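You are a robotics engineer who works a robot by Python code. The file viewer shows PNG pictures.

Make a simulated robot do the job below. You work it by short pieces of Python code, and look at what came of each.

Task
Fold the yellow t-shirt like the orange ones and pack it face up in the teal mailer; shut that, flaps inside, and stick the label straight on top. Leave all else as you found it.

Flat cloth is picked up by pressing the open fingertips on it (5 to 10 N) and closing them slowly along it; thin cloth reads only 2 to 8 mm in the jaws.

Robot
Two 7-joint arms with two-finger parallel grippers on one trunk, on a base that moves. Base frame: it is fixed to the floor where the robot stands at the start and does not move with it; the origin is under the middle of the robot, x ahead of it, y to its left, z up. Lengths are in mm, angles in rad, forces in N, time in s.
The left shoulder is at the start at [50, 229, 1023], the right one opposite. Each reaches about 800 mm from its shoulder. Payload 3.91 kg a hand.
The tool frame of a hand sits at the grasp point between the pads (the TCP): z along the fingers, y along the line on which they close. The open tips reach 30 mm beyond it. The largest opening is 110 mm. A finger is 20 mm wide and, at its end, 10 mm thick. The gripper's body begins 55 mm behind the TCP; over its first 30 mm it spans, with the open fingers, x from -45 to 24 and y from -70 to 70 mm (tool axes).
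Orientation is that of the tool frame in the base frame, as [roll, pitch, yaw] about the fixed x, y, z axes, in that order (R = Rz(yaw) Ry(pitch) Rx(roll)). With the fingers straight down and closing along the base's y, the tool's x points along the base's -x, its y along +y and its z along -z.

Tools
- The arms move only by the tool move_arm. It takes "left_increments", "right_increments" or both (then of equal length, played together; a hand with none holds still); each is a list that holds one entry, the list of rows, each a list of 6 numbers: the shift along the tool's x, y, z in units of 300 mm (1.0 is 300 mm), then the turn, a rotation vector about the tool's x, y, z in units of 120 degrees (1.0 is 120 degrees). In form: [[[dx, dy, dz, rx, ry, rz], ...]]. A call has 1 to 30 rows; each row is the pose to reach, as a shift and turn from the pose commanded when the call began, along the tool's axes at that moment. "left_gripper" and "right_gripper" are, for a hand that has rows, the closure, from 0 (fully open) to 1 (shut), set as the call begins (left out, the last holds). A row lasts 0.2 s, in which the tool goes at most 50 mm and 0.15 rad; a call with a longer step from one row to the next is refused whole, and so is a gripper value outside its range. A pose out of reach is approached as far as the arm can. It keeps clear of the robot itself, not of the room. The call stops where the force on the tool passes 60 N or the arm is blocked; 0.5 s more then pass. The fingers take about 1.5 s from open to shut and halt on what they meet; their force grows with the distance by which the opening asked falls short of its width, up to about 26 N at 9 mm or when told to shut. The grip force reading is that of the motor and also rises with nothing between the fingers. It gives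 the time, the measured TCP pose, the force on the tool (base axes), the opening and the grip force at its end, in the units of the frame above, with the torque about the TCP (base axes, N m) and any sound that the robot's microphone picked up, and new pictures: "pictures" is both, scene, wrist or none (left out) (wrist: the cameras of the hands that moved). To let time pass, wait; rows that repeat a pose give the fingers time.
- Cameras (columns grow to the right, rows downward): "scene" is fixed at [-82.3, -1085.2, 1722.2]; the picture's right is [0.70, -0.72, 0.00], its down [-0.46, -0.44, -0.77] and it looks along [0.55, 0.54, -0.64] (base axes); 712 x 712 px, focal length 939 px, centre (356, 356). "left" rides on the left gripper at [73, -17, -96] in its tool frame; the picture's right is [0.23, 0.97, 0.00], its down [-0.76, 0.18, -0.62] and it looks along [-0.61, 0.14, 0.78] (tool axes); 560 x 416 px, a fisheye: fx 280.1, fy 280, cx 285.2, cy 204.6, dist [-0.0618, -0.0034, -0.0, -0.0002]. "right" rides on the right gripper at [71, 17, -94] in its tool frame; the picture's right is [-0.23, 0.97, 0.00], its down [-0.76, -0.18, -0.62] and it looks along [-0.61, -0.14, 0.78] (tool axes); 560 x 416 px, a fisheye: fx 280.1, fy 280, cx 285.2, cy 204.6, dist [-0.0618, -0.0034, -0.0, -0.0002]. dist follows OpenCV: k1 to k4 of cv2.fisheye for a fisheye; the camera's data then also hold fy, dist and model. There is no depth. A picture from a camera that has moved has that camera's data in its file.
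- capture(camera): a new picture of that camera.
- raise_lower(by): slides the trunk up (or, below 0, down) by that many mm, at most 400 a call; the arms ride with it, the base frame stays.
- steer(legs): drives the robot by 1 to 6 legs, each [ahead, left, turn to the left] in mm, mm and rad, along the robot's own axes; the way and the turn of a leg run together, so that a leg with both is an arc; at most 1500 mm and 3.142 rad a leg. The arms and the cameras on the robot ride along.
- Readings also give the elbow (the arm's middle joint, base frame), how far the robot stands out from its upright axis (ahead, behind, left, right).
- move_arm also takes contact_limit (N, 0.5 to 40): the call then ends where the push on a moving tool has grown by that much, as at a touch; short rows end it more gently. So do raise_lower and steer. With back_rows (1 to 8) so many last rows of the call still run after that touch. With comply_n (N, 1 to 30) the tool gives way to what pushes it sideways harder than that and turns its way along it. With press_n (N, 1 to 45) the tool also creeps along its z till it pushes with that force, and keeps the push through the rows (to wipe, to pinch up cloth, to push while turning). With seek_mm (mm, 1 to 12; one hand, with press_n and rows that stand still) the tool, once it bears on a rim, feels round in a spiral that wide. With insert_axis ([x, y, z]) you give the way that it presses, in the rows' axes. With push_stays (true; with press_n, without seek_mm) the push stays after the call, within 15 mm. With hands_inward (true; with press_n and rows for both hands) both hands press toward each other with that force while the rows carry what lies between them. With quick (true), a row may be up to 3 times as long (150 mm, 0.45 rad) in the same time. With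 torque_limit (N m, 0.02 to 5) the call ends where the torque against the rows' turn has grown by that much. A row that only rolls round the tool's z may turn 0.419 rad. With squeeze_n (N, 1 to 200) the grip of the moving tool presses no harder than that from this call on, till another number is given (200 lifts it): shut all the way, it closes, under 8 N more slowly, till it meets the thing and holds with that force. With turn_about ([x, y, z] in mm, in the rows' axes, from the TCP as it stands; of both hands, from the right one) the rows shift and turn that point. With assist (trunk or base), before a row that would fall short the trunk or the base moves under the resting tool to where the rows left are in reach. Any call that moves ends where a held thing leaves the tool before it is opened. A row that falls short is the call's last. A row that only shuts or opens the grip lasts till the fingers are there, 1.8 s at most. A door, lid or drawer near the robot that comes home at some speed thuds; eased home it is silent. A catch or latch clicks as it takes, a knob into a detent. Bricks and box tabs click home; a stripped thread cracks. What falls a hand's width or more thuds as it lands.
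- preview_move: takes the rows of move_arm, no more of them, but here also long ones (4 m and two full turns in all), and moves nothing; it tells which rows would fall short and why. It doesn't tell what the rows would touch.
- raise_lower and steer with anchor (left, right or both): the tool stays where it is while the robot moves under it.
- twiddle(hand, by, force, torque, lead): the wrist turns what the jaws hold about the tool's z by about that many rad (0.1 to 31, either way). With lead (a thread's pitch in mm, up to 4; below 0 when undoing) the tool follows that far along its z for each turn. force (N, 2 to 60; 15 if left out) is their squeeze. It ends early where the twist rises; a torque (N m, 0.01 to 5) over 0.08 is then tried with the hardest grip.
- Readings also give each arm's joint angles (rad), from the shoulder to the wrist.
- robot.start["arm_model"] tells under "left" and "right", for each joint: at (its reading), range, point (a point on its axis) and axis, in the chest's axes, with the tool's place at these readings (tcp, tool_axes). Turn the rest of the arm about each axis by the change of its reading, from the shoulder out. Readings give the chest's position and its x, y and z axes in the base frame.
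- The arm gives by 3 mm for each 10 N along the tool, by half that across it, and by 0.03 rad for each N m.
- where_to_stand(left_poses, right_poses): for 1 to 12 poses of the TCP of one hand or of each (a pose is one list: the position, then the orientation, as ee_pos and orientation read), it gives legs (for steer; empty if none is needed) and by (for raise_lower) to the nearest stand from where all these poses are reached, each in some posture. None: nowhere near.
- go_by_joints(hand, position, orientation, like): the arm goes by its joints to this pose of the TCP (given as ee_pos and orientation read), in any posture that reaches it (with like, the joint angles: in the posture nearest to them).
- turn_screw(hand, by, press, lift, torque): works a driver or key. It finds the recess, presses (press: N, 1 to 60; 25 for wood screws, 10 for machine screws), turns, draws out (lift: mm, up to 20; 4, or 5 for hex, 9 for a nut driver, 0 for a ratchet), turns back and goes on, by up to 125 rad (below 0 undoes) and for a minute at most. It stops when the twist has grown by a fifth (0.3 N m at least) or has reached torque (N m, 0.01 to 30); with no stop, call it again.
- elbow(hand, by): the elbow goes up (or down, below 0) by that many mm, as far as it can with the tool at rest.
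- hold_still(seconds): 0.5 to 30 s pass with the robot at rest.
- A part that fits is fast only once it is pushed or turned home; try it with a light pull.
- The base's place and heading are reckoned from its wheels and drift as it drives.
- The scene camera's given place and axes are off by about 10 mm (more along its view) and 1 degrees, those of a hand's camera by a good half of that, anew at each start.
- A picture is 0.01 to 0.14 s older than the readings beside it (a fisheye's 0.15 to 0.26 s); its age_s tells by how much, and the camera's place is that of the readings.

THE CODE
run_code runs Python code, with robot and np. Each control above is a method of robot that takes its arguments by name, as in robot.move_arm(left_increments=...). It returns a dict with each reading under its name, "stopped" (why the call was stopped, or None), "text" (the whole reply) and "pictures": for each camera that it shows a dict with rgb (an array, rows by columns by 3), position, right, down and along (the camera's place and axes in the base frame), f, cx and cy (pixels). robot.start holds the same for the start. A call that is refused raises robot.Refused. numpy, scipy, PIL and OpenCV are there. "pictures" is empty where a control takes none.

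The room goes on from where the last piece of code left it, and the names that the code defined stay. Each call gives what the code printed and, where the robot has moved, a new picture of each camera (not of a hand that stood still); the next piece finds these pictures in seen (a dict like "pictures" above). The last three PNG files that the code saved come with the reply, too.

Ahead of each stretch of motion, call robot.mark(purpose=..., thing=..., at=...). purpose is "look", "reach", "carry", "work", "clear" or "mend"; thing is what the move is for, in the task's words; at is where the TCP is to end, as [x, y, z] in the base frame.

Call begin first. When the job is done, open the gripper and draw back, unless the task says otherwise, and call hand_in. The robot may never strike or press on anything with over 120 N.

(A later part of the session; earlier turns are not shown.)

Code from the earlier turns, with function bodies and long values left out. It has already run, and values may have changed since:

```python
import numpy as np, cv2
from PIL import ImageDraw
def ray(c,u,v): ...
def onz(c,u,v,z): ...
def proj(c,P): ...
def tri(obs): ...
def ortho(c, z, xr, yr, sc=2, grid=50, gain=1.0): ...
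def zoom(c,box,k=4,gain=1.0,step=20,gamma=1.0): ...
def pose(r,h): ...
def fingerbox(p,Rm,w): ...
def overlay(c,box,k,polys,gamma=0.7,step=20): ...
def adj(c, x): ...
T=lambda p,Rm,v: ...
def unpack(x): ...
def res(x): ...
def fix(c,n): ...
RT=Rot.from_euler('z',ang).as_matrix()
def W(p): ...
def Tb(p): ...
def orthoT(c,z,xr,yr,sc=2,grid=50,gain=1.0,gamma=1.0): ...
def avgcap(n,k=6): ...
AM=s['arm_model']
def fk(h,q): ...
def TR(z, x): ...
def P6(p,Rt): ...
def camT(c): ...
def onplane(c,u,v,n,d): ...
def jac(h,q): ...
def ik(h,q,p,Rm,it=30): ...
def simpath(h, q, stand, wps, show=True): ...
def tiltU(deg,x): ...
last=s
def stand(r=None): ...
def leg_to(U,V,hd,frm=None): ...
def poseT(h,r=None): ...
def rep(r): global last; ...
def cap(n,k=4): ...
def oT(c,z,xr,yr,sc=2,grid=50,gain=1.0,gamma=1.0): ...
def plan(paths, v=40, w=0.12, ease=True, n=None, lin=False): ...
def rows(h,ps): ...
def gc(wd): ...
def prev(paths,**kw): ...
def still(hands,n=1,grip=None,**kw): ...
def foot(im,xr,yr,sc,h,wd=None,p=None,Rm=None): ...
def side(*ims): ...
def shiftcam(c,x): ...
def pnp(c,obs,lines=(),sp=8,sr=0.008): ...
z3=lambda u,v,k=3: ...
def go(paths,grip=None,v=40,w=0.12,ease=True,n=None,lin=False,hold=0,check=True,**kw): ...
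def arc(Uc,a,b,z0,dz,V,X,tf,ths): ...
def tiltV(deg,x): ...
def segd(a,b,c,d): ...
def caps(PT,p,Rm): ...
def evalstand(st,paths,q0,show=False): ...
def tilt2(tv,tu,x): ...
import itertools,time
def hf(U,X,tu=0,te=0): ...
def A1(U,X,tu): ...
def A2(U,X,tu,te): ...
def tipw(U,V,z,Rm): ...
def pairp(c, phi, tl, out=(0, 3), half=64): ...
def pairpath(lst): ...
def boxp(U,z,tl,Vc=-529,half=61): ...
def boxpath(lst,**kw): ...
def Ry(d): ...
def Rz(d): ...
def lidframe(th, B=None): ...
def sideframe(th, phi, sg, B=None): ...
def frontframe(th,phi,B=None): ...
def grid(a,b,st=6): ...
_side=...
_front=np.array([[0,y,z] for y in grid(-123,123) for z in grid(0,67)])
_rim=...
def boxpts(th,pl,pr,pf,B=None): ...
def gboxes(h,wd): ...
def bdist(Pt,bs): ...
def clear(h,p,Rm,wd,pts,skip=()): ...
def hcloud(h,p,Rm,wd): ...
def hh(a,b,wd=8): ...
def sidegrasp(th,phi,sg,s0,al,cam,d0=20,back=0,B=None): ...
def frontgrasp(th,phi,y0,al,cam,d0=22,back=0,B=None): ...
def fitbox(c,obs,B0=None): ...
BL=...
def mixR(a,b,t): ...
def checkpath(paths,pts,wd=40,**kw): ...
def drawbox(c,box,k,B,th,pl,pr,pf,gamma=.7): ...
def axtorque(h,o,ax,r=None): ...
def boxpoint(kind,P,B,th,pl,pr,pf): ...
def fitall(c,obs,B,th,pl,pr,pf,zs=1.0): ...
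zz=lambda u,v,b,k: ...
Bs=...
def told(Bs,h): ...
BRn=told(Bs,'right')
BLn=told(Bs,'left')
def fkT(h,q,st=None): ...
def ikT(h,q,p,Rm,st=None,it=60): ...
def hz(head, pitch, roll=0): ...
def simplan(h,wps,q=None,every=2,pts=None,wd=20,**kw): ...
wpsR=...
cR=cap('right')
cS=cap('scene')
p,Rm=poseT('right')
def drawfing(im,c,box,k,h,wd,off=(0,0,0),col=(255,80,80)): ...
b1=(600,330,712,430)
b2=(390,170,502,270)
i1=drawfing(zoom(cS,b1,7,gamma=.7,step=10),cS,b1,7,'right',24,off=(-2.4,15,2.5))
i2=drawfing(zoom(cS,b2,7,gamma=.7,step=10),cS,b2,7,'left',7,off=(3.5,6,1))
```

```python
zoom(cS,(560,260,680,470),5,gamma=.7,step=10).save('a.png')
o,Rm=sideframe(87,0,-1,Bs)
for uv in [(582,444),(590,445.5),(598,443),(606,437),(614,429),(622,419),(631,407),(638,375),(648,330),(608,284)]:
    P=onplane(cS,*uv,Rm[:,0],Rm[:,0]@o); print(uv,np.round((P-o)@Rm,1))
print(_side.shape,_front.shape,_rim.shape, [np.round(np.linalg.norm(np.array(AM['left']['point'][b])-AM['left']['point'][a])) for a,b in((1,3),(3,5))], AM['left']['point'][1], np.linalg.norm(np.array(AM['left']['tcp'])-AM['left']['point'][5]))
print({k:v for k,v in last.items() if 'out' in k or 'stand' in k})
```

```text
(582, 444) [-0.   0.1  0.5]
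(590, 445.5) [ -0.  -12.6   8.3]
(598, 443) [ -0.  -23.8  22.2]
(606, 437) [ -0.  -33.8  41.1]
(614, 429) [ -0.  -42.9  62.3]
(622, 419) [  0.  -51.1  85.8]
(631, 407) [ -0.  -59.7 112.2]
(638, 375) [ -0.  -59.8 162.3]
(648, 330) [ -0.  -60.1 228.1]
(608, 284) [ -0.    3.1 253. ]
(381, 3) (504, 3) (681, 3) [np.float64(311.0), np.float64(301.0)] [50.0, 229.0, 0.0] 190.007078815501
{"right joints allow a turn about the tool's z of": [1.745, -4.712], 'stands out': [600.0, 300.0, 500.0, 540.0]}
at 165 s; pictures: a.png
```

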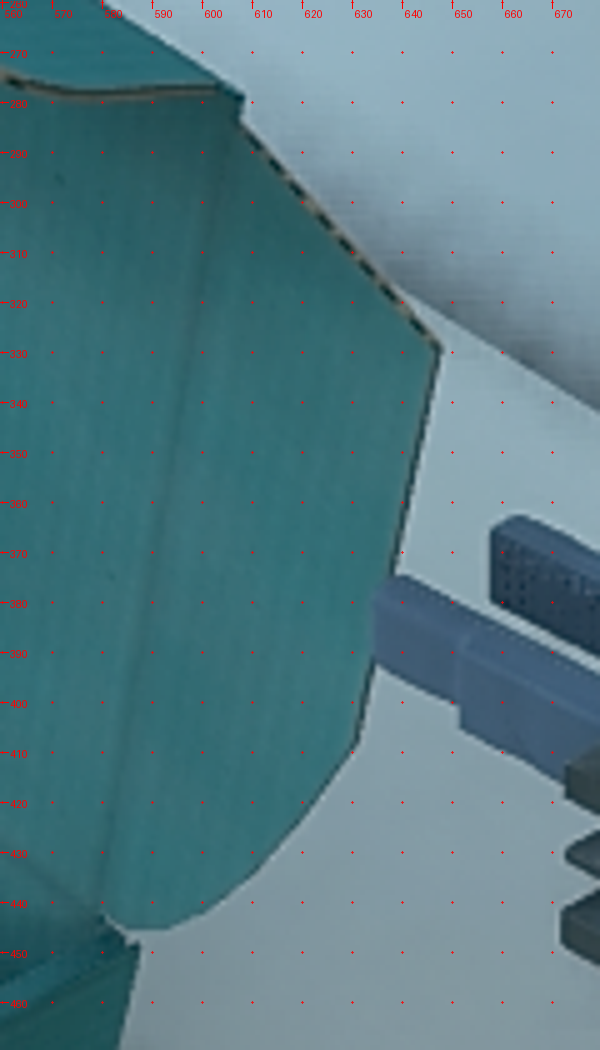

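```python
Bt=dict(U=343.3,V=-529,z=870,yaw=-1.2)
def Rloc(sg,al): a=np.radians(al); return TR([0,-sg*np.cos(a),-np.sin(a)],[0,0,-1])
def forkpose(th,phi,dl,sg,B=None,dm=51,sm=192,al=12):
    o,Rm=sideframe(th,phi,sg,B or Bt); Rh=Rm@Rz(sg*dl)@Rloc(sg,al)
    return o+Rm@[0,sg*dm,sm]-18*Rh[:,2],Rh
def pushpose(th,phi,sg,psi,w,al=12,thh=87,dc=41,sc=198,B=None):
    B=B or Bt; o,Rm=sideframe(th,phi,sg,B); n=Rm[:,0]
    Rh=Rz(B['yaw'])@Ry(thh-90)@Rz(sg*psi)@Rloc(sg,al)
    so=np.sign(Rloc(sg,al)[0,1])   # tool-y sign of the outer (rear) finger
    ref=Rh@[-8,so*(w/2+2),28]
    C=np.array([[x,so*(w/2+y),z] for x in(-8,8) for y in(2,8) for z in(28,)])@Rh.T
    lift=2+1.5+(ref@n-(C@n).min())
    return o+Rm@[lift,sg*dc,sc]-ref,Rh
SGN={'left':1,'right':-1}
P1={h:[forkpose(87,0,0,sg)] for h,sg in SGN.items()}
P2={h:[forkpose(87,ph,dl,sg) for ph,dl in((3,9),(15,11),(30,12),(45,13),(60,12),(75,9),(88,5))] for h,sg in SGN.items()}
P3={h:[pushpose(87,ph,sg,ps,34) for ph,ps in((89,88),(94,70),(98,50),(100,30),(100,15),(100,3))] for h,sg in SGN.items()}
P4={h:[pushpose(th,100,sg,3,34,al=al) for th,al in((75,13),(62,15),(50,17),(40,19),(30,21),(20,22))] for h,sg in SGN.items()}
for h in SGN:
    print(h); simpath(h,last[h+'_joint angles'],stand(),P1[h]+P2[h]+P3[h]+P4[h])
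print([hh(a,b,34) for a,b in zip(P2['left'][-2:]+P3['left'][:2],P2['right'][-2:]+P3['right'][:2])])
for (a,th,ph) in zip(P3['right']+P4['right'],[87]*6+[75,62,50,40,30,20],[89,94,98]+[100]*9):
    print(th,clear('right',*a,34,boxpts(th,ph,ph,76,Bt)),'zmin',round(hcloud('right',*a,34)[:,2].min()))
```

```text
left
l [ 337. -332. 1065.] err 0.0 q [ 1.03  0.75 -0.95  1.09  2.48 -1.39 -1.57] elb [  41. -104. 1111.] wr [ 339. -146. 1105.]
l [ 331. -332. 1065.] err 0.0 q [ 0.91  0.89 -0.91  1.36  2.49 -1.07 -1.49] elb [   3.  -74. 1105.] wr [ 294. -149. 1102.]
l [ 316. -335. 1064.] err 0.1 q [ 0.78  1.04 -0.9   1.65  2.48 -0.67 -1.4 ] elb [ -39.  -46. 1110.] wr [ 236. -166. 1099.]
l [ 300. -342. 1064.] err 0.0 q [ 0.78  1.17 -1.05  1.93  2.36 -0.17 -1.19] elb [ -65.  -26. 1133.] wr [ 176. -202. 1096.]
l [ 286. -354. 1063.] err 0.0 q [ 1.27  1.2  -1.7   2.15  2.6   0.42 -1.28] elb [ -45.  -23. 1182.] wr [ 128. -252. 1094.]
l [ 276. -368. 1062.] err 0.1 q [ 1.27  1.09 -1.76  2.27  2.75  0.89 -1.4 ] elb [ -14.  -40. 1173.] wr [  98. -307. 1092.]
l [ 269. -384. 1062.] err 0.1 q [ 1.23  0.91 -1.74  2.3   2.81  1.29 -1.44] elb [  25.  -72. 1152.] wr [  83. -361. 1092.]
l [ 267. -398. 1062.] err 0.0 q [ 1.19  0.75 -1.69  2.27  2.84  1.56 -1.47] elb [  54. -107. 1131.] wr [  80. -404. 1091.]
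l [ 265. -413. 1062.] err 0.0 q [ 1.21  0.76 -1.71  2.28  2.83  1.48 -1.47] elb [  55. -106. 1135.] wr [  78. -402. 1092.]
l [ 261. -406. 1062.] err 0.1 q [ 1.28  0.99 -1.78  2.3   2.76  0.99 -1.43] elb [  11.  -57. 1165.] wr [  86. -339. 1092.]
l [ 260. -397. 1062.] err 0.0 q [ 1.28  1.16 -1.73  2.19  2.57  0.38 -1.3 ] elb [ -32.  -29. 1179.] wr [ 119. -274. 1094.]
l [ 264. -387. 1062.] err 0.0 q [ 0.77  1.13 -1.03  1.97  2.38 -0.32 -1.27] elb [ -58.  -33. 1123.] wr [ 173. -224. 1096.]
l [ 269. -379. 1062.] err 0.1 q [ 0.79  1.03 -0.95  1.75  2.48 -0.75 -1.42] elb [ -37.  -48. 1109.] wr [ 223. -199. 1099.]
l [ 275. -374. 1063.] err 0.0 q [ 0.87  0.93 -0.96  1.55  2.5  -1.07 -1.49] elb [  -8.  -66. 1105.] wr [ 267. -188. 1101.]
l [ 235. -373. 1048.] err 0.0 q [ 0.78  1.03 -0.95  1.71  2.51 -0.99 -1.52] elb [ -38.  -47. 1108.] wr [ 227. -188. 1090.]
l [ 197. -372. 1024.] err 0.0 q [ 0.68  1.12 -0.96  1.84  2.51 -0.91 -1.57] elb [ -65.  -33. 1115.] wr [ 189. -189. 1072.]
l [ 167. -372.  995.] err 0.0 q [ 0.59  1.17 -0.98  1.91  2.5  -0.84 -1.64] elb [ -84.  -26. 1118.] wr [ 159. -190. 1050.]
l [ 148. -372.  966.] err 0.0 q [ 0.53  1.19 -1.01  1.93  2.47 -0.79 -1.69] elb [ -93.  -24. 1117.] wr [ 139. -192. 1027.]
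l [ 134. -372.  935.] err 0.0 q [ 0.48  1.19 -1.04  1.92  2.44 -0.76 -1.74] elb [ -98.  -25. 1111.] wr [ 125. -194. 1002.]
l [ 126. -372.  901.] err 0.0 q [ 0.43  1.15 -1.06  1.87  2.42 -0.74 -1.81] elb [-100.  -30. 1098.] wr [ 117. -195.  972.]
right
r [ 329. -726. 1065.] err 0.0 q [ 1.17  0.89 -1.3   1.24 -0.39  1.18  1.47] elb [  36. -992. 1147.] wr [ 323. -912. 1105.]
r [ 323. -725. 1065.] err 0.0 q [ 1.1   1.02 -1.28  1.48 -0.37  0.87  1.5 ] elb [    3. -1018.  1148.] wr [ 278. -906. 1103.]
r [ 308. -722. 1064.] err 0.1 q [ 1.02  1.15 -1.27  1.76 -0.34  0.48  1.53] elb [  -33. -1039.  1153.] wr [ 221. -887. 1100.]
r [ 292. -714. 1064.] err 0.1 q [ 0.93  1.22 -1.27  2.02 -0.32  0.    1.53] elb [  -55. -1048.  1155.] wr [ 163. -849. 1096.]
r [ 279. -702. 1063.] err 0.1 q [ 0.89  1.18 -1.29  2.22 -0.32 -0.5   1.52] elb [  -49. -1043.  1142.] wr [ 117. -797. 1094.]
r [ 269. -687. 1062.] err 0.1 q [ 0.85  1.03 -1.3   2.31 -0.33 -0.96  1.48] elb [  -23. -1019.  1111.] wr [  89. -741. 1092.]
r [ 263. -671. 1062.] err 0.1 q [ 0.82  0.83 -1.31  2.31 -0.39 -1.33  1.43] elb [   8. -979. 1075.] wr [  76. -686. 1092.]
r [ 262. -657. 1062.] err 0.0 q [ 0.81  0.66 -1.31  2.26 -0.45 -1.58  1.4 ] elb [  31. -938. 1051.] wr [  75. -643. 1092.]
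r [ 260. -642. 1062.] err 0.0 q [ 0.82  0.67 -1.33  2.27 -0.43 -1.5   1.39] elb [  31. -940. 1054.] wr [  72. -645. 1092.]
r [ 256. -648. 1062.] err 0.1 q [ 0.86  0.92 -1.34  2.33 -0.34 -1.05  1.43] elb [  -2. -998. 1094.] wr [  78. -708. 1092.]
r [ 255. -658. 1062.] err 0.1 q [ 0.92  1.13 -1.35  2.25 -0.29 -0.46  1.45] elb [  -35. -1035.  1136.] wr [ 108. -774. 1094.]
r [ 258. -668. 1062.] err 0.1 q [ 1.06  1.19 -1.41  2.05 -0.25  0.12  1.44] elb [  -39. -1043.  1160.] wr [ 160. -827. 1097.]
r [ 263. -675. 1062.] err 0.1 q [ 1.15  1.13 -1.45  1.84 -0.29  0.53  1.45] elb [  -21. -1035.  1164.] wr [ 209. -854. 1099.]
r [ 268. -681. 1063.] err 0.0 q [ 1.2   1.05 -1.46  1.65 -0.31  0.85  1.44] elb [    3. -1021.  1163.] wr [ 253. -866. 1101.]
r [ 229. -680. 1048.] err 0.0 q [ 1.15  1.14 -1.47  1.81 -0.32  0.77  1.41] elb [  -23. -1036.  1165.] wr [ 213. -865. 1090.]
r [ 190. -679. 1024.] err 0.0 q [ 1.09  1.21 -1.51  1.93 -0.35  0.69  1.36] elb [  -44. -1046.  1166.] wr [ 174. -862. 1073.]
r [ 161. -679.  995.] err 0.0 q [ 1.03  1.25 -1.54  2.   -0.38  0.62  1.3 ] elb [  -58. -1051.  1163.] wr [ 145. -860. 1050.]
r [ 142. -678.  966.] err 0.0 q [ 0.97  1.26 -1.57  2.02 -0.4   0.57  1.24] elb [  -63. -1052.  1158.] wr [ 125. -857. 1028.]
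r [ 128. -678.  935.] err 0.0 q [ 0.91  1.24 -1.6   2.01 -0.42  0.53  1.18] elb [  -64. -1050.  1149.] wr [ 111. -854. 1002.]
r [ 119. -677.  901.] err 0.0 q [ 0.83  1.2  -1.6   1.95 -0.4   0.51  1.09] elb [  -62. -1045.  1134.] wr [ 103. -853.  972.]
[157, 108, 93, 141]
87 {'lid': 39, 'L': 185, 'R': 2, 'F': 57, 'rim': 104} zmin 973
87 {'lid': 37, 'L': 209, 'R': 2, 'F': 60, 'rim': 103} zmin 973
87 {'lid': 34, 'L': 209, 'R': 2, 'F': 63, 'rim': 108} zmin 973
87 {'lid': 33, 'L': 218, 'R': 2, 'F': 69, 'rim': 129} zmin 974
87 {'lid': 33, 'L': 229, 'R': 2, 'F': 68, 'rim': 148} zmin 976
87 {'lid': 33, 'L': 239, 'R': 2, 'F': 67, 'rim': 161} zmin 977
75 {'lid': 32, 'L': 239, 'R': 2, 'F': 69, 'rim': 154} zmin 964
62 {'lid': 31, 'L': 239, 'R': 2, 'F': 59, 'rim': 135} zmin 944
50 {'lid': 31, 'L': 238, 'R': 2, 'F': 48, 'rim': 105} zmin 919
40 {'lid': 31, 'L': 238, 'R': 1, 'F': 41, 'rim': 76} zmin 894
30 {'lid': 31, 'L': 238, 'R': 1, 'F': 35, 'rim': 44} zmin 867
20 {'lid': 31, 'L': 238, 'R': 1, 'F': 30, 'rim': 10} zmin 836
at 165 s; pictures: none, as the robot has not moved
```

```python
print(last['clock'])
prev({h:P1[h]+P2[h]+P3[h]+P4[h] for h in SGN},w=.145,v=48)
pr_=forkpose(87,0,0,-1); pl_=forkpose(87,0,0,1); pl0=poseT('left')
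path={'right':[(pr_[0]-24*pr_[1][:,2]-[0,0,10],pr_[1]),pr_],'left':[((pl0[0]+pl_[0])/2,mixR(pl0[1],pl_[1],.5)),pl_]}
robot.mark(purpose='reach',thing="mailer's side flaps",at=list(W(pr_[0])))
go(path,v=12,grip={'right':20})
still(['right'],1,grip={'right':7})
cL=cap('left'); cR=cap('right'); cS=cap('scene')
side(drawbox(cL,(140,0,440,300),3,Bt,87,0,0,76),drawbox(cR,(140,0,440,300),3,Bt,87,0,0,76)).save('a.png')
```

```text
164.8
rows 30
every row is in reach
t 166.3 stopped: None stand [-213.23 -535.82    0.01 1223.2 ]
  left p [ 336.7 -331.6 1065.4] z [-0.   -0.98 -0.21] x [ 0.05  0.21 -0.98] F [ 0.4 -0.2 -0.2] w 7.1 gf 0.1 elb [  41.  -99. 1108.] q [ 1.01  0.77 -0.94  1.13  2.48 -1.37 -1.56]
  right p [ 328.6 -725.5 1065.4] z [ 0.04  0.98 -0.21] x [ 0.05 -0.21 -0.98] F [-0.   0.2 -1.3] w 20.2 gf 0.0 elb [  36. -995. 1147.] q [ 1.16  0.92 -1.3   1.27 -0.39  1.17  1.47]
  extra {"left joints allow a turn about the tool's z of": [1.571, -4.712], "right joints allow a turn about the tool's z of": [2.094, -4.712]}
t 166.9 stopped: None stand [-213.23 -535.82    0.01 1223.3 ]
  left p [ 336.6 -331.7 1065.4] z [-0.   -0.98 -0.21] x [ 0.05  0.21 -0.98] F [ 0.7 -0.2  0.2] w 7.1 gf 0.2 elb [  41.  -99. 1108.] q [ 1.01  0.77 -0.94  1.13  2.48 -1.37 -1.56]
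  right p [ 328.6 -725.5 1065.5] z [ 0.04  0.98 -0.21] x [ 0.05 -0.21 -0.98] F [ 0.   0.3 -1.1] w 6.3 gf 0.1 elb [  36. -995. 1147.] q [ 1.16  0.92 -1.3   1.27 -0.4   1.17  1.47]
  extra {'left_mean force': [0.4, -0.28, -0.01], 'right_mean force': [0.04, 0.18, -1.09], "right joints allow a turn about the tool's z of": [2.094, -4.712]}
at 167 s; pictures: scene, right, left, a.png
```

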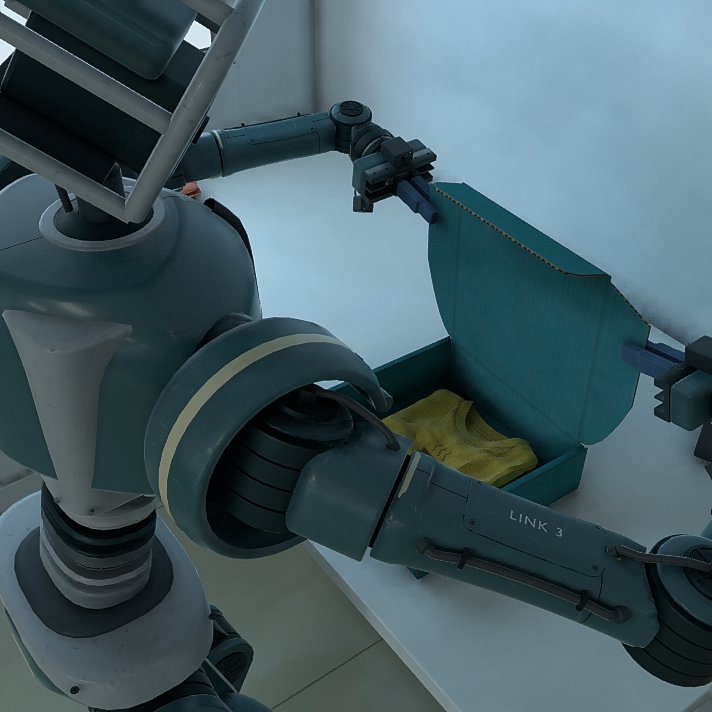

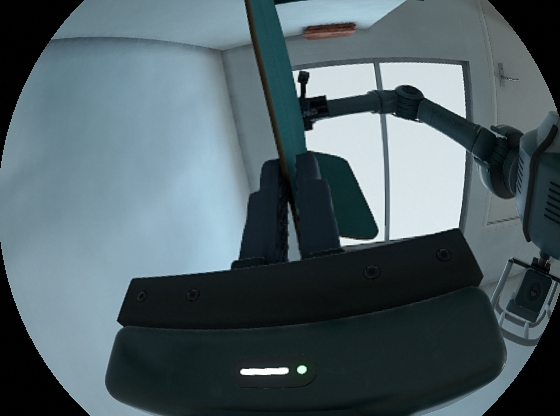

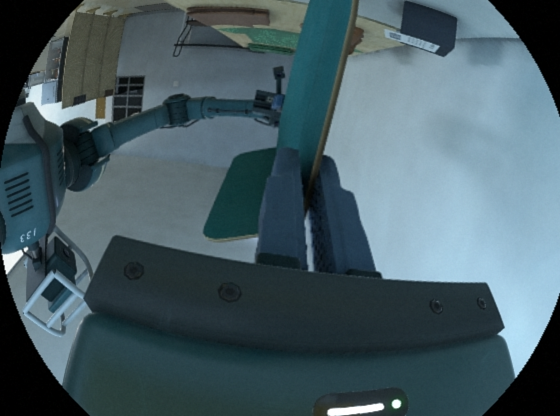

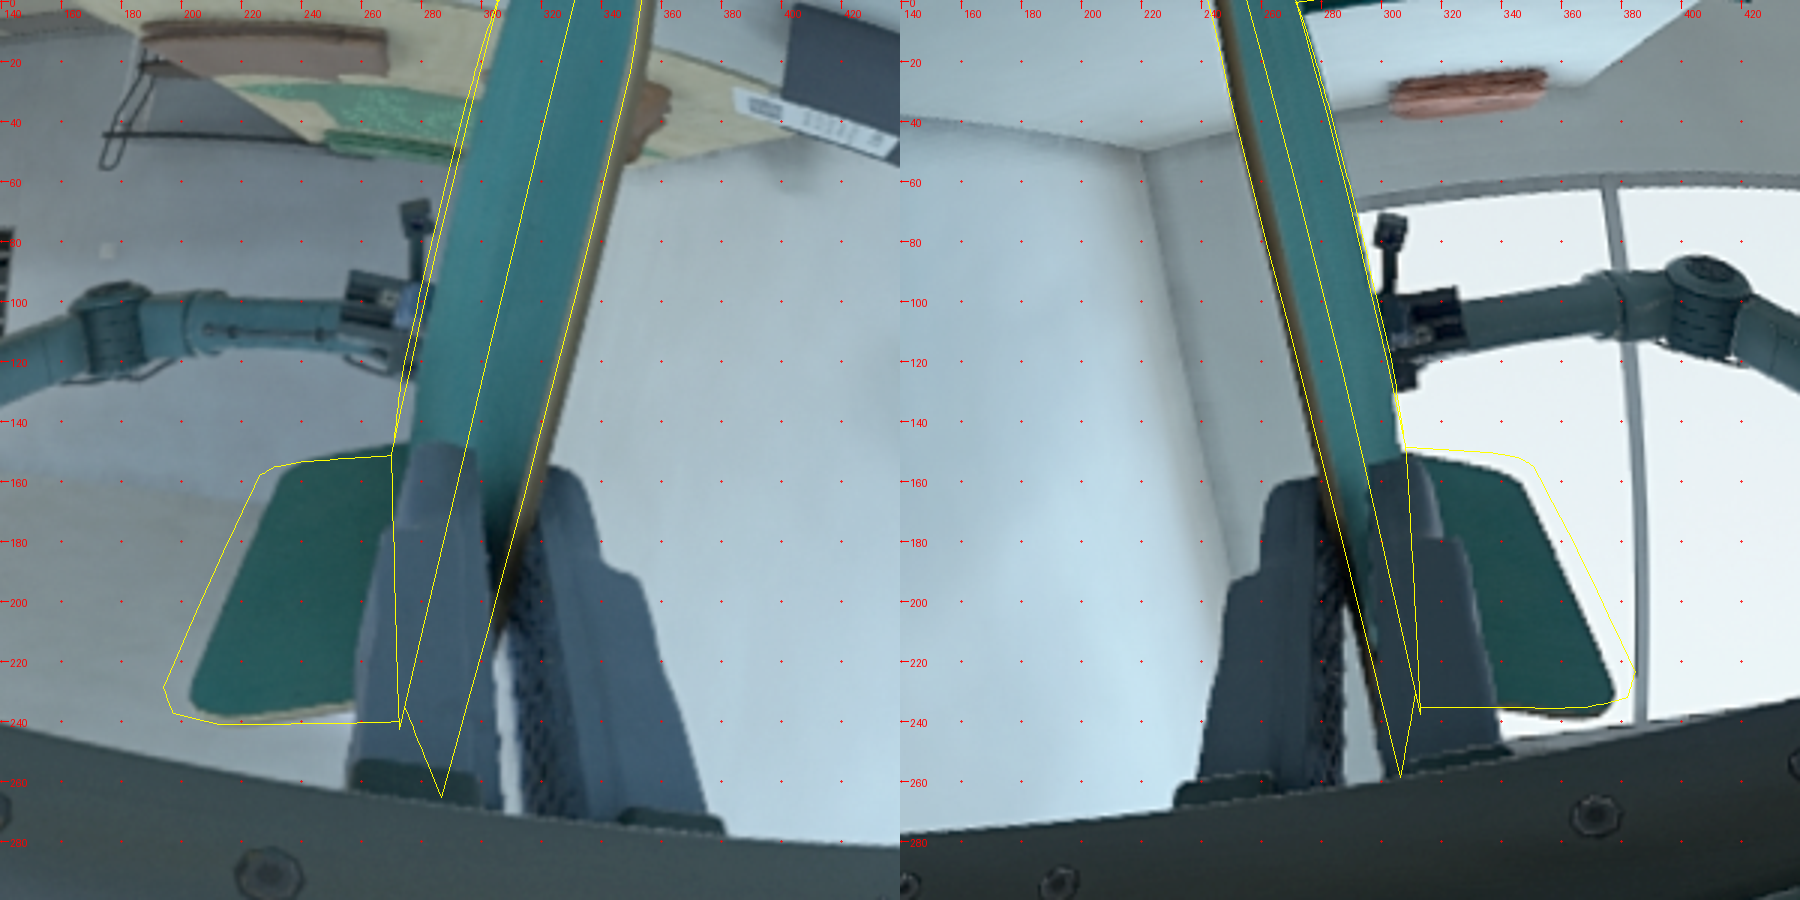

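```python
b1=(580,290,690,400); b2=(380,160,490,270)
side(zoom(cS,b1,7,gamma=.6,step=10),zoom(cS,b2,7,gamma=.6,step=10)).save('a.png')
Bs2=dict(Bs,V=-538.0,U=343.0)
def onflap(sg,uv,off,th=87,ph=0,B=None):
    o,Rm=sideframe(th,ph,sg,B or Bs2); P=onplane(cS,*uv,Rm[:,0],Rm[:,0]@o+off); return np.round((P-o)@Rm,1)
F0={h:np.array(last[h+'_ft_force'])@RT for h in SGN}
print(F0,{h:axtorque(h,*(lambda a:(a[0],a[1][:,2]))(sideframe(87,0,SGN[h],Bt))) for h in SGN})
```

```text
{'left': array([ 0.744, -0.161,  0.2  ]), 'right': array([ 0.041,  0.314, -1.1  ])} {'left': -0.074, 'right': -0.01}
at 167 s; pictures: a.png
```

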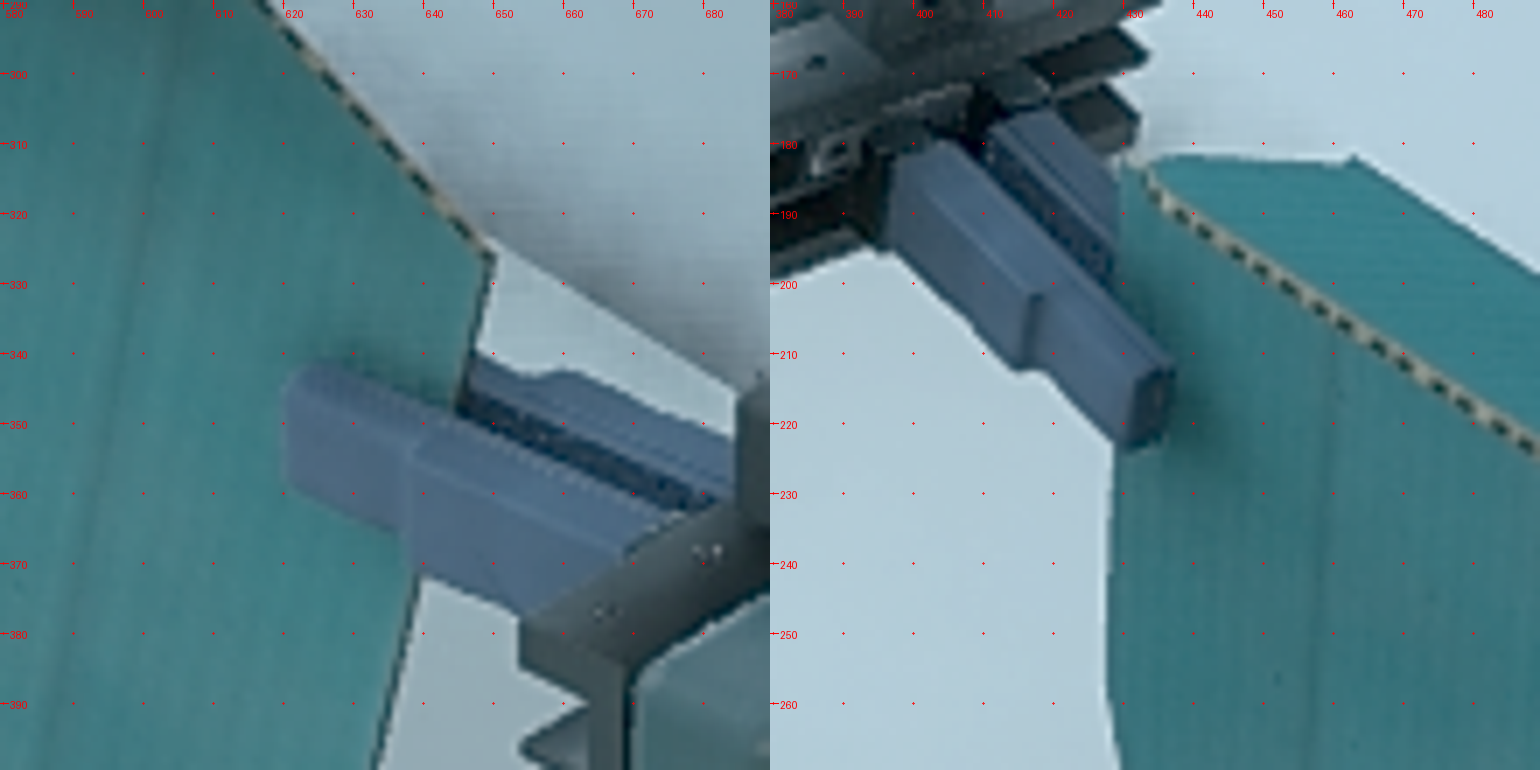

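```python
Bt=dict(U=343.8,V=-530.7,z=870,yaw=-1.2)
P2={h:[forkpose(87,ph,dl,sg) for ph,dl in((1,6),(8,10),(18,11),(30,12),(45,13),(60,12),(75,9),(88,5))] for h,sg in SGN.items()}
robot.mark(purpose='work',thing="mailer's side flaps",at=list(W(P2['right'][-1][0])))
go(P2,w=0.10)
cL=cap('left'); cR=cap('right'); cS=cap('scene')
print({h:axtorque(h,*(lambda a:(a[0],a[1][:,2]))(sideframe(87,0,SGN[h],Bt))) for h in SGN})
side(drawbox(cL,(0,0,560,416),2,Bt,87,88,88,76),drawbox(cR,(0,0,560,416),2,Bt,87,88,88,76)).save('a.png')
```

```text
t 171.0 stopped: None stand [-213.23 -535.82    0.01 1222.1 ]
  left p [ 266.8 -397.2 1062.1] z [ 0.99  0.03 -0.16] x [-0.16 -0.01 -0.99] F [0.8 2.6 0.8] w 7.8 gf 1.1 elb [  56. -105. 1123.] q [ 1.15  0.75 -1.66  2.28  2.82  1.57 -1.49]
  right p [ 261.4 -661.3 1062.2] z [ 0.98 -0.07 -0.16] x [-0.16  0.01 -0.99] F [-1.7 -1.6  1.4] w 7.3 gf 2.1 elb [  28. -942. 1047.] q [ 0.78  0.68 -1.28  2.29 -0.44 -1.57  1.38]
  extra {"left joints allow a turn about the tool's z of": [1.571, -4.887], "right joints allow a turn about the tool's z of": [2.443, -5.585]}
{'left': -0.227, 'right': 0.044}
at 171 s; pictures: scene, right, left
```

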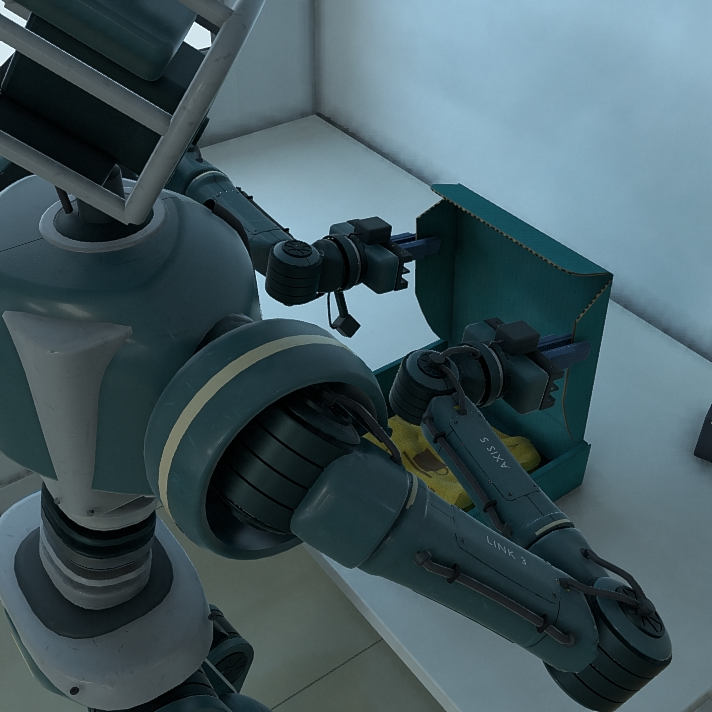

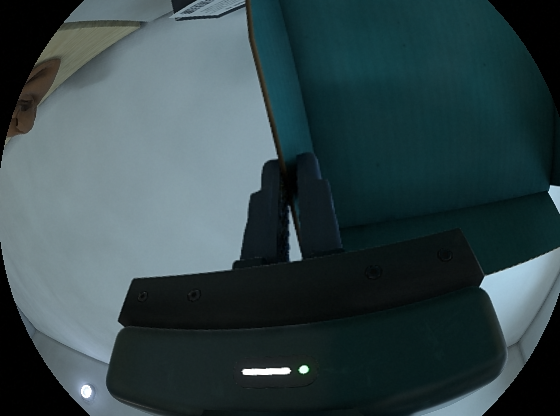

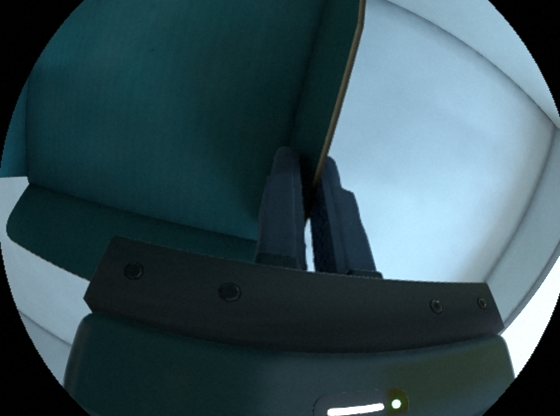

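```python
drawbox(cS,(380,160,640,520),4,Bs2,87,85,85,74).save('a.png')
side(zoom(cS,(530,290,630,400),7,gamma=.6,step=10),zoom(cS,(380,180,480,290),7,gamma=.6,step=10)).save('b.png')
side(drawbox(cL,(140,0,440,300),3,Bt,87,88,88,76),drawbox(cR,(140,0,440,300),3,Bt,87,88,88,76)).save('c.png')
```

```text
at 171 s; pictures: a.png, b.png, c.png
```

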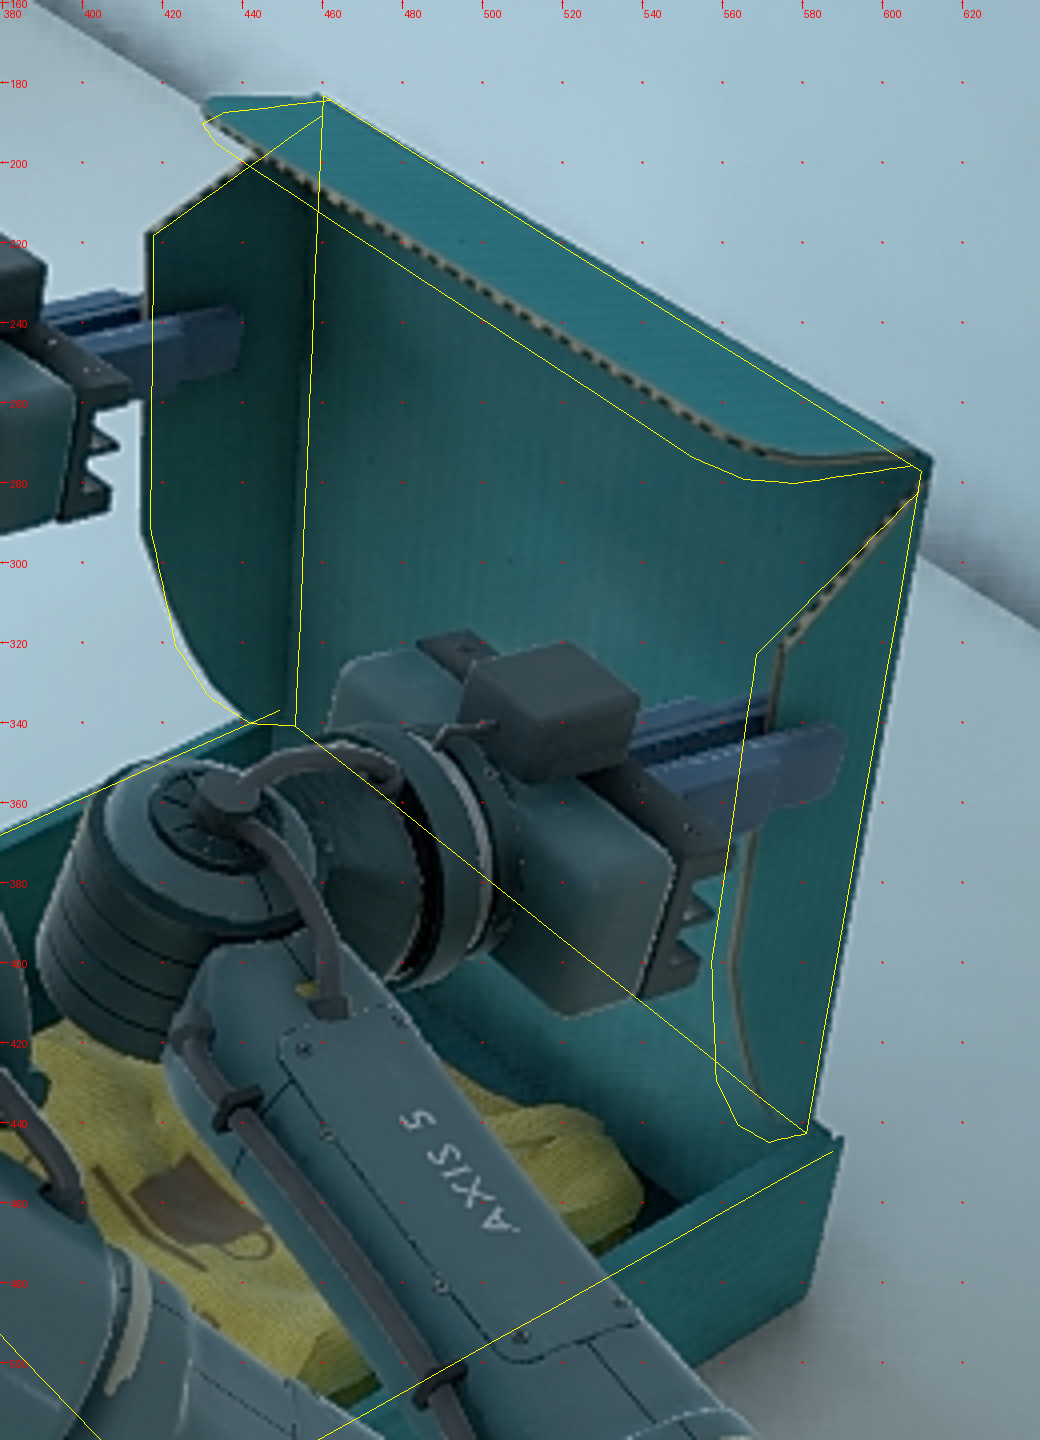

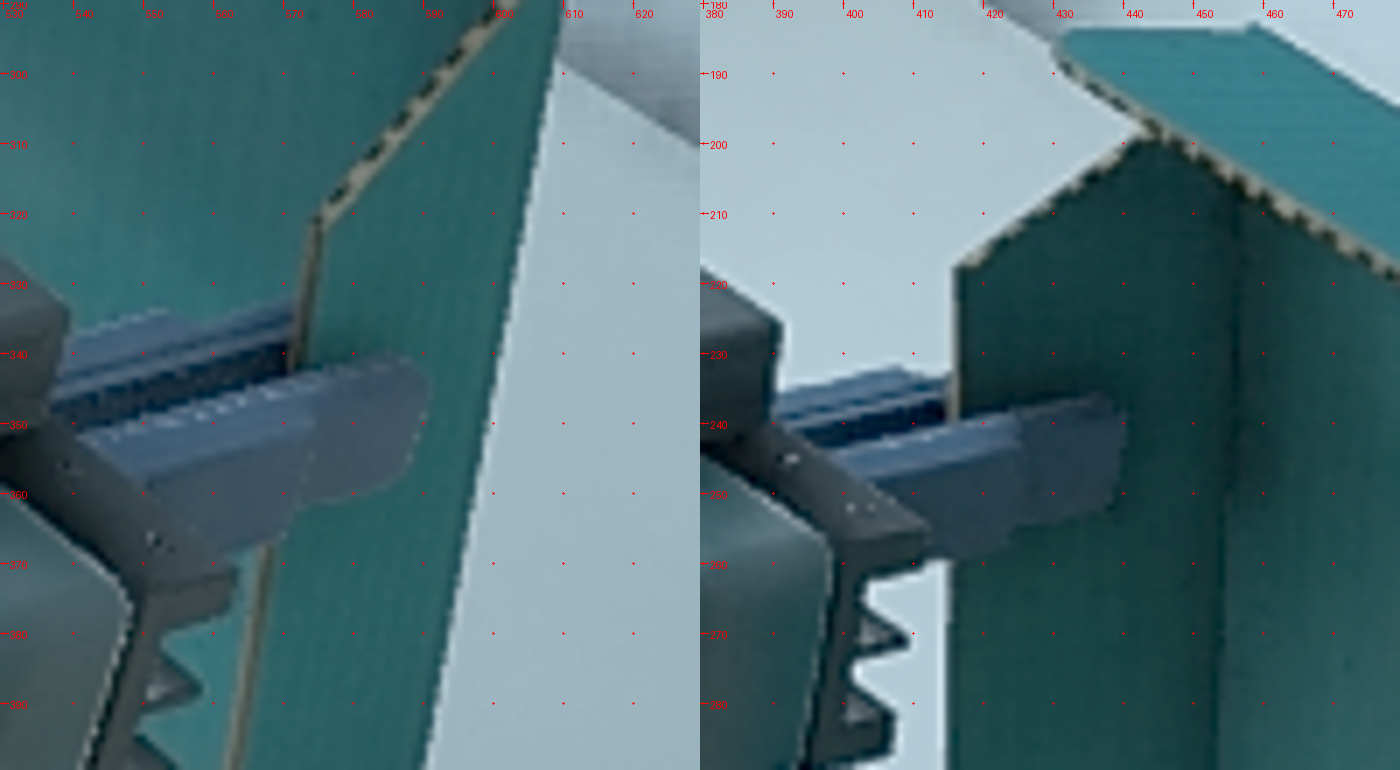

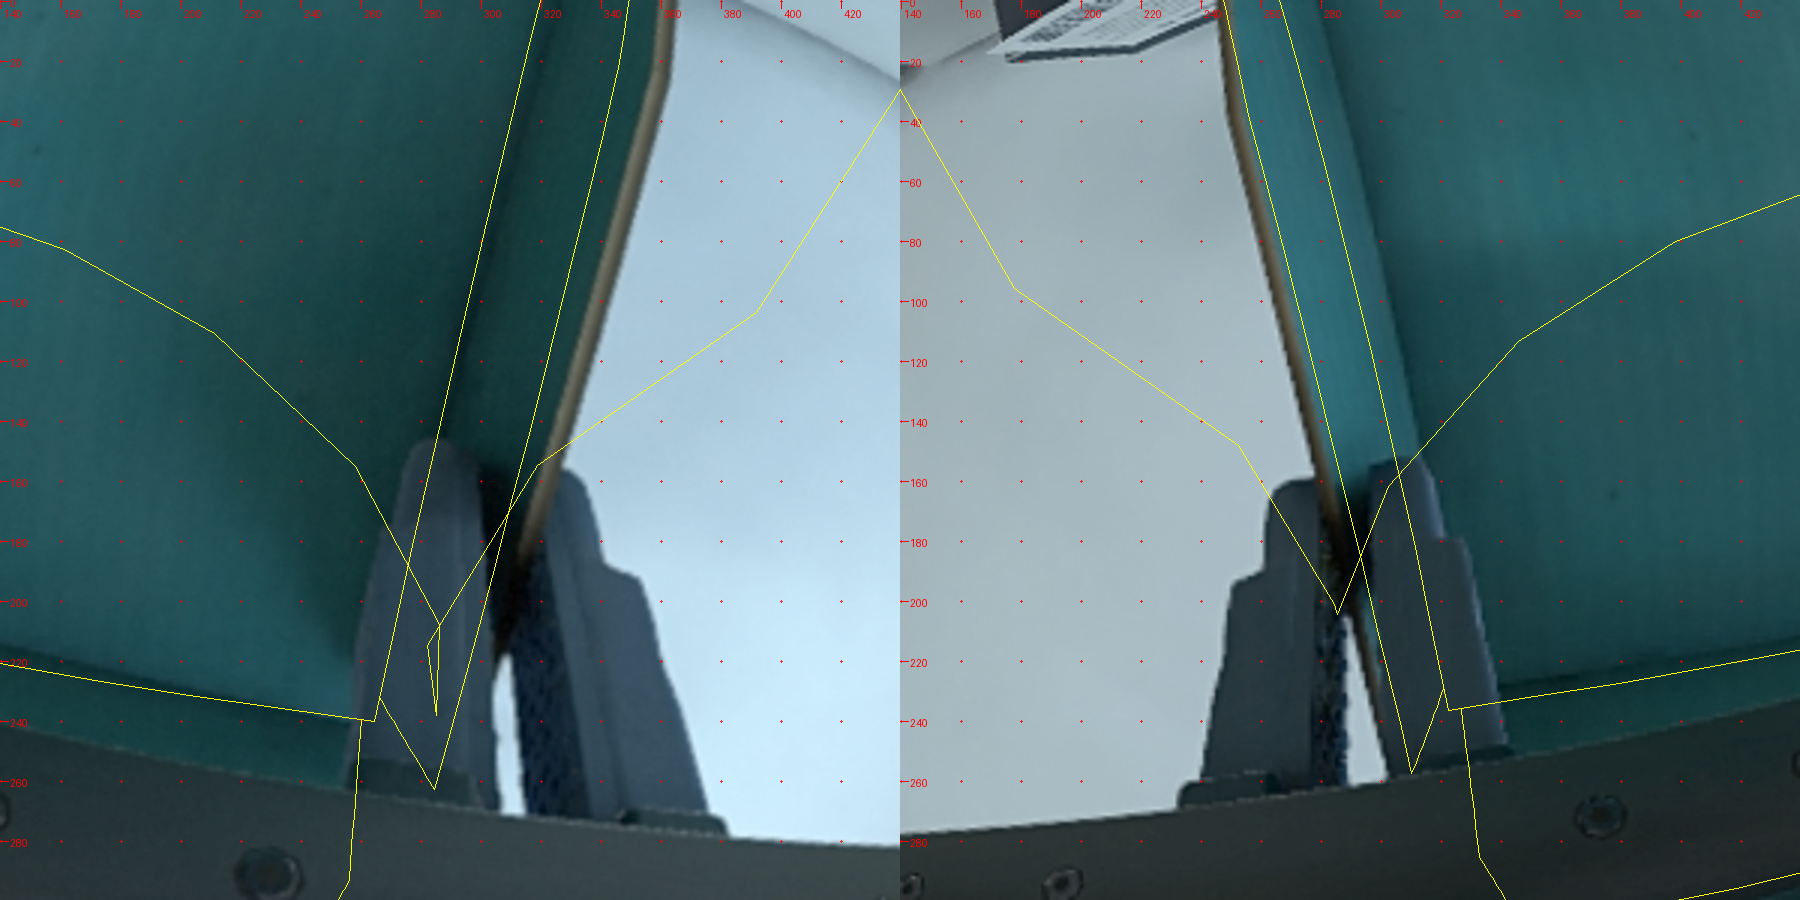

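```python
cS=cap('scene',8)
side(zoom(cS,(500,410,620,540),6,gamma=.55,step=10),zoom(cS,(350,310,470,440),6,gamma=.55,step=10)).save('a.png')
for nm,P in(('rear right top',[1,-139,0]),('rear right bottom',[1,-139,-72]),('rear left top',[1,139,0])):
    X=boxpoint('box',P,Bs2,0,0,0,0); u=proj(cS,X)
    print(nm,np.round(u,1),[np.round(proj(cS,X+e)-u,2) for e in np.eye(3)])
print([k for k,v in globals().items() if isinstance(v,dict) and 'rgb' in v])
```

```text
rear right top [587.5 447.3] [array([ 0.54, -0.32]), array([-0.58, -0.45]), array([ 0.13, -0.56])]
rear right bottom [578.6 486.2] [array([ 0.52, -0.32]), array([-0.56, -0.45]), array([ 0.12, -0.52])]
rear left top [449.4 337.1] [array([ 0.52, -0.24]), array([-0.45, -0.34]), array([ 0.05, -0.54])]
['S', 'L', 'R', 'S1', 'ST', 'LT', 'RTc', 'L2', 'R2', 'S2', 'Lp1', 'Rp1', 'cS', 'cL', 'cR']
at 171 s; pictures: a.png
```

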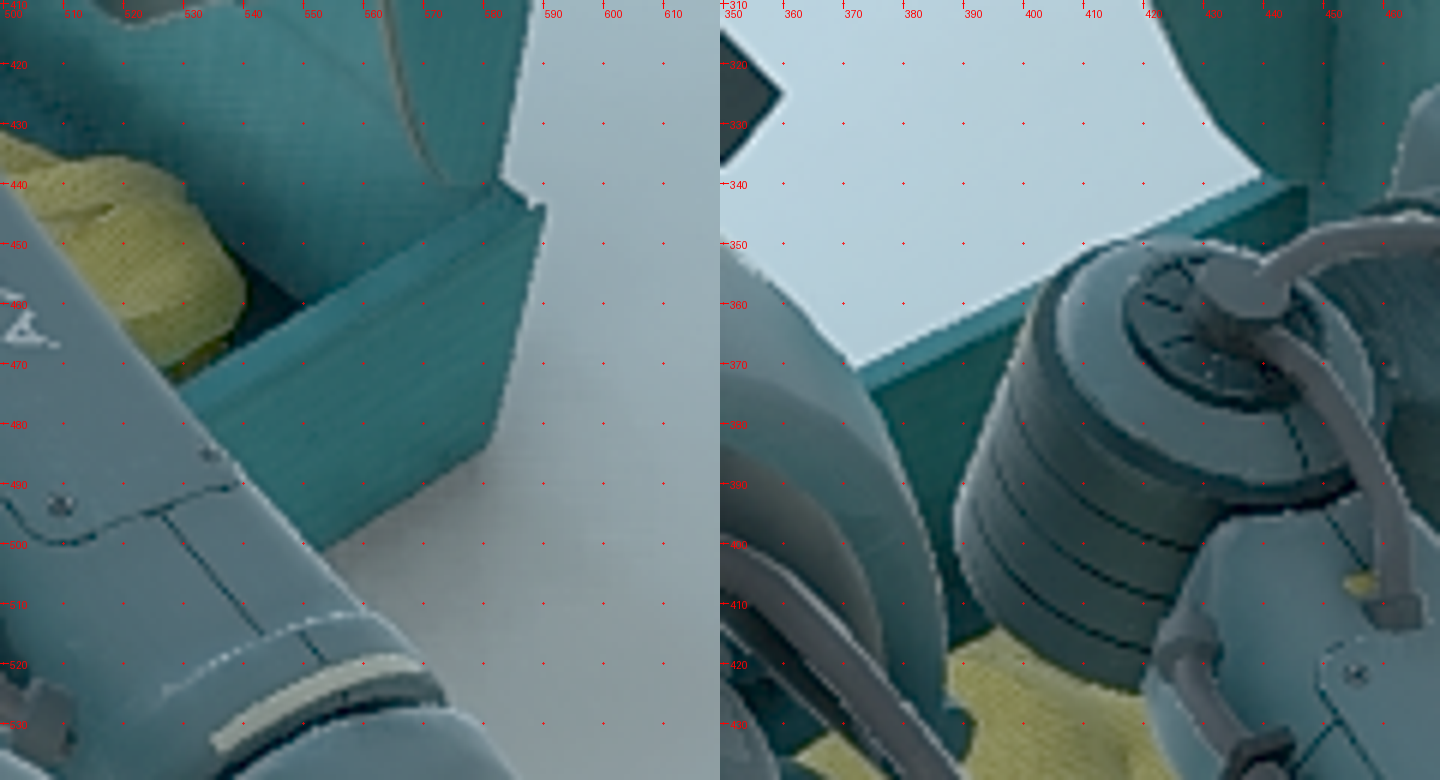

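```python
Bt=dict(U=347.0,V=-527.8,z=870,yaw=0.8)
DC={}
for h,sg in SGN.items():
    p,Rh=poseT(h); so=np.sign(Rloc(sg,12)[0,1]); ref=p+Rh@[-8,so*(last[h+'_gripper_width']/2+2),28]
    o,Rm=sideframe(87,85,sg,Bt); l=(ref-o)@Rm; print(h,np.round(l,1)); DC[h]=(abs(l[1]),l[2])
PS={'left':7,'right':5}; PH={'left':102,'right':100}
P3={h:[pushpose(87,ph if ph else PH[h],sg,ps if ps else PS[h],34,dc=DC[h][0],sc=DC[h][1]-ds) for ph,ps,ds in((87,82,0),(93,66,.5),(98,48,1),(0,30,1.5),(0,17,2),(0,0,2))] for h,sg in SGN.items()}
for h in SGN: print(h,[np.round(a[0]) for a in P3[h]])
prev(P3,w=.12,v=10)
```

```text
left [  6.2  39.9 197.9]
right [  7.5 -49.6 198.3]
left [array([ 264., -410., 1062.]), array([ 261., -405., 1061.]), array([ 261., -397., 1061.]), array([ 264., -390., 1060.]), array([ 268., -383., 1060.]), array([ 273., -378., 1060.])]
right [array([ 258., -649., 1062.]), array([ 255., -653., 1061.]), array([ 255., -659., 1061.]), array([ 258., -668., 1060.]), array([ 263., -675., 1060.]), array([ 268., -680., 1060.])]
rows 16
every row is in reach
at 171 s; pictures: scene
```

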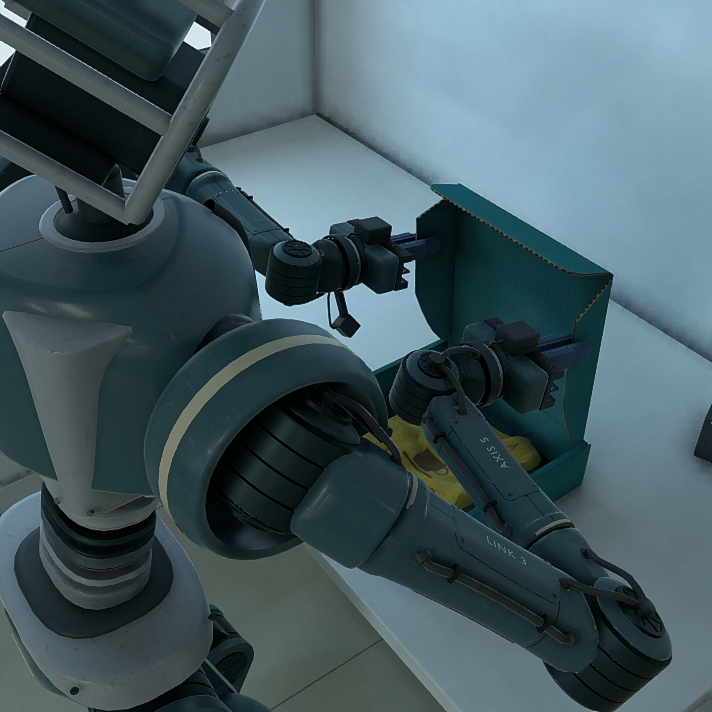

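```python
robot.mark(purpose='work',thing="mailer's side flaps",at=list(W(P3['right'][-1][0])))
go(P3,w=.11,v=14,grip={'left':34,'right':34})
cL=cap('left'); cR=cap('right'); cS=cap('scene')
Bs3=dict(U=346.5,V=-535.5,z=868.4,yaw=0.6)
drawbox(cS,(380,160,680,520),3,Bs3,87,101,101,72).save('a.png')
```

```text
t 174.9 stopped: None stand [-213.23 -535.82    0.01 1222.6 ]
  left p [ 273.  -378.8 1059.2] z [ 0.14 -0.97 -0.2 ] x [ 0.02  0.21 -0.98] F [ 0.1  3.5 -0.8] w 33.8 gf 0.1 elb [ -20.  -54. 1107.] q [ 0.83  0.99 -0.97  1.66  2.5  -0.89 -1.47]
  right p [ 268.8 -680.3 1060.4] z [ 0.08  0.98 -0.2 ] x [ 0.03 -0.2  -0.98] F [ 0.4 -3.2 -0.8] w 34.4 gf 0.1 elb [    5. -1022.  1166.] q [ 1.22  1.06 -1.49  1.67 -0.28  0.84  1.41]
  extra {"left joints allow a turn about the tool's z of": [1.745, -4.712], "right joints allow a turn about the tool's z of": [2.094, -4.887]}
at 175 s; pictures: scene, right, left, a.png
```

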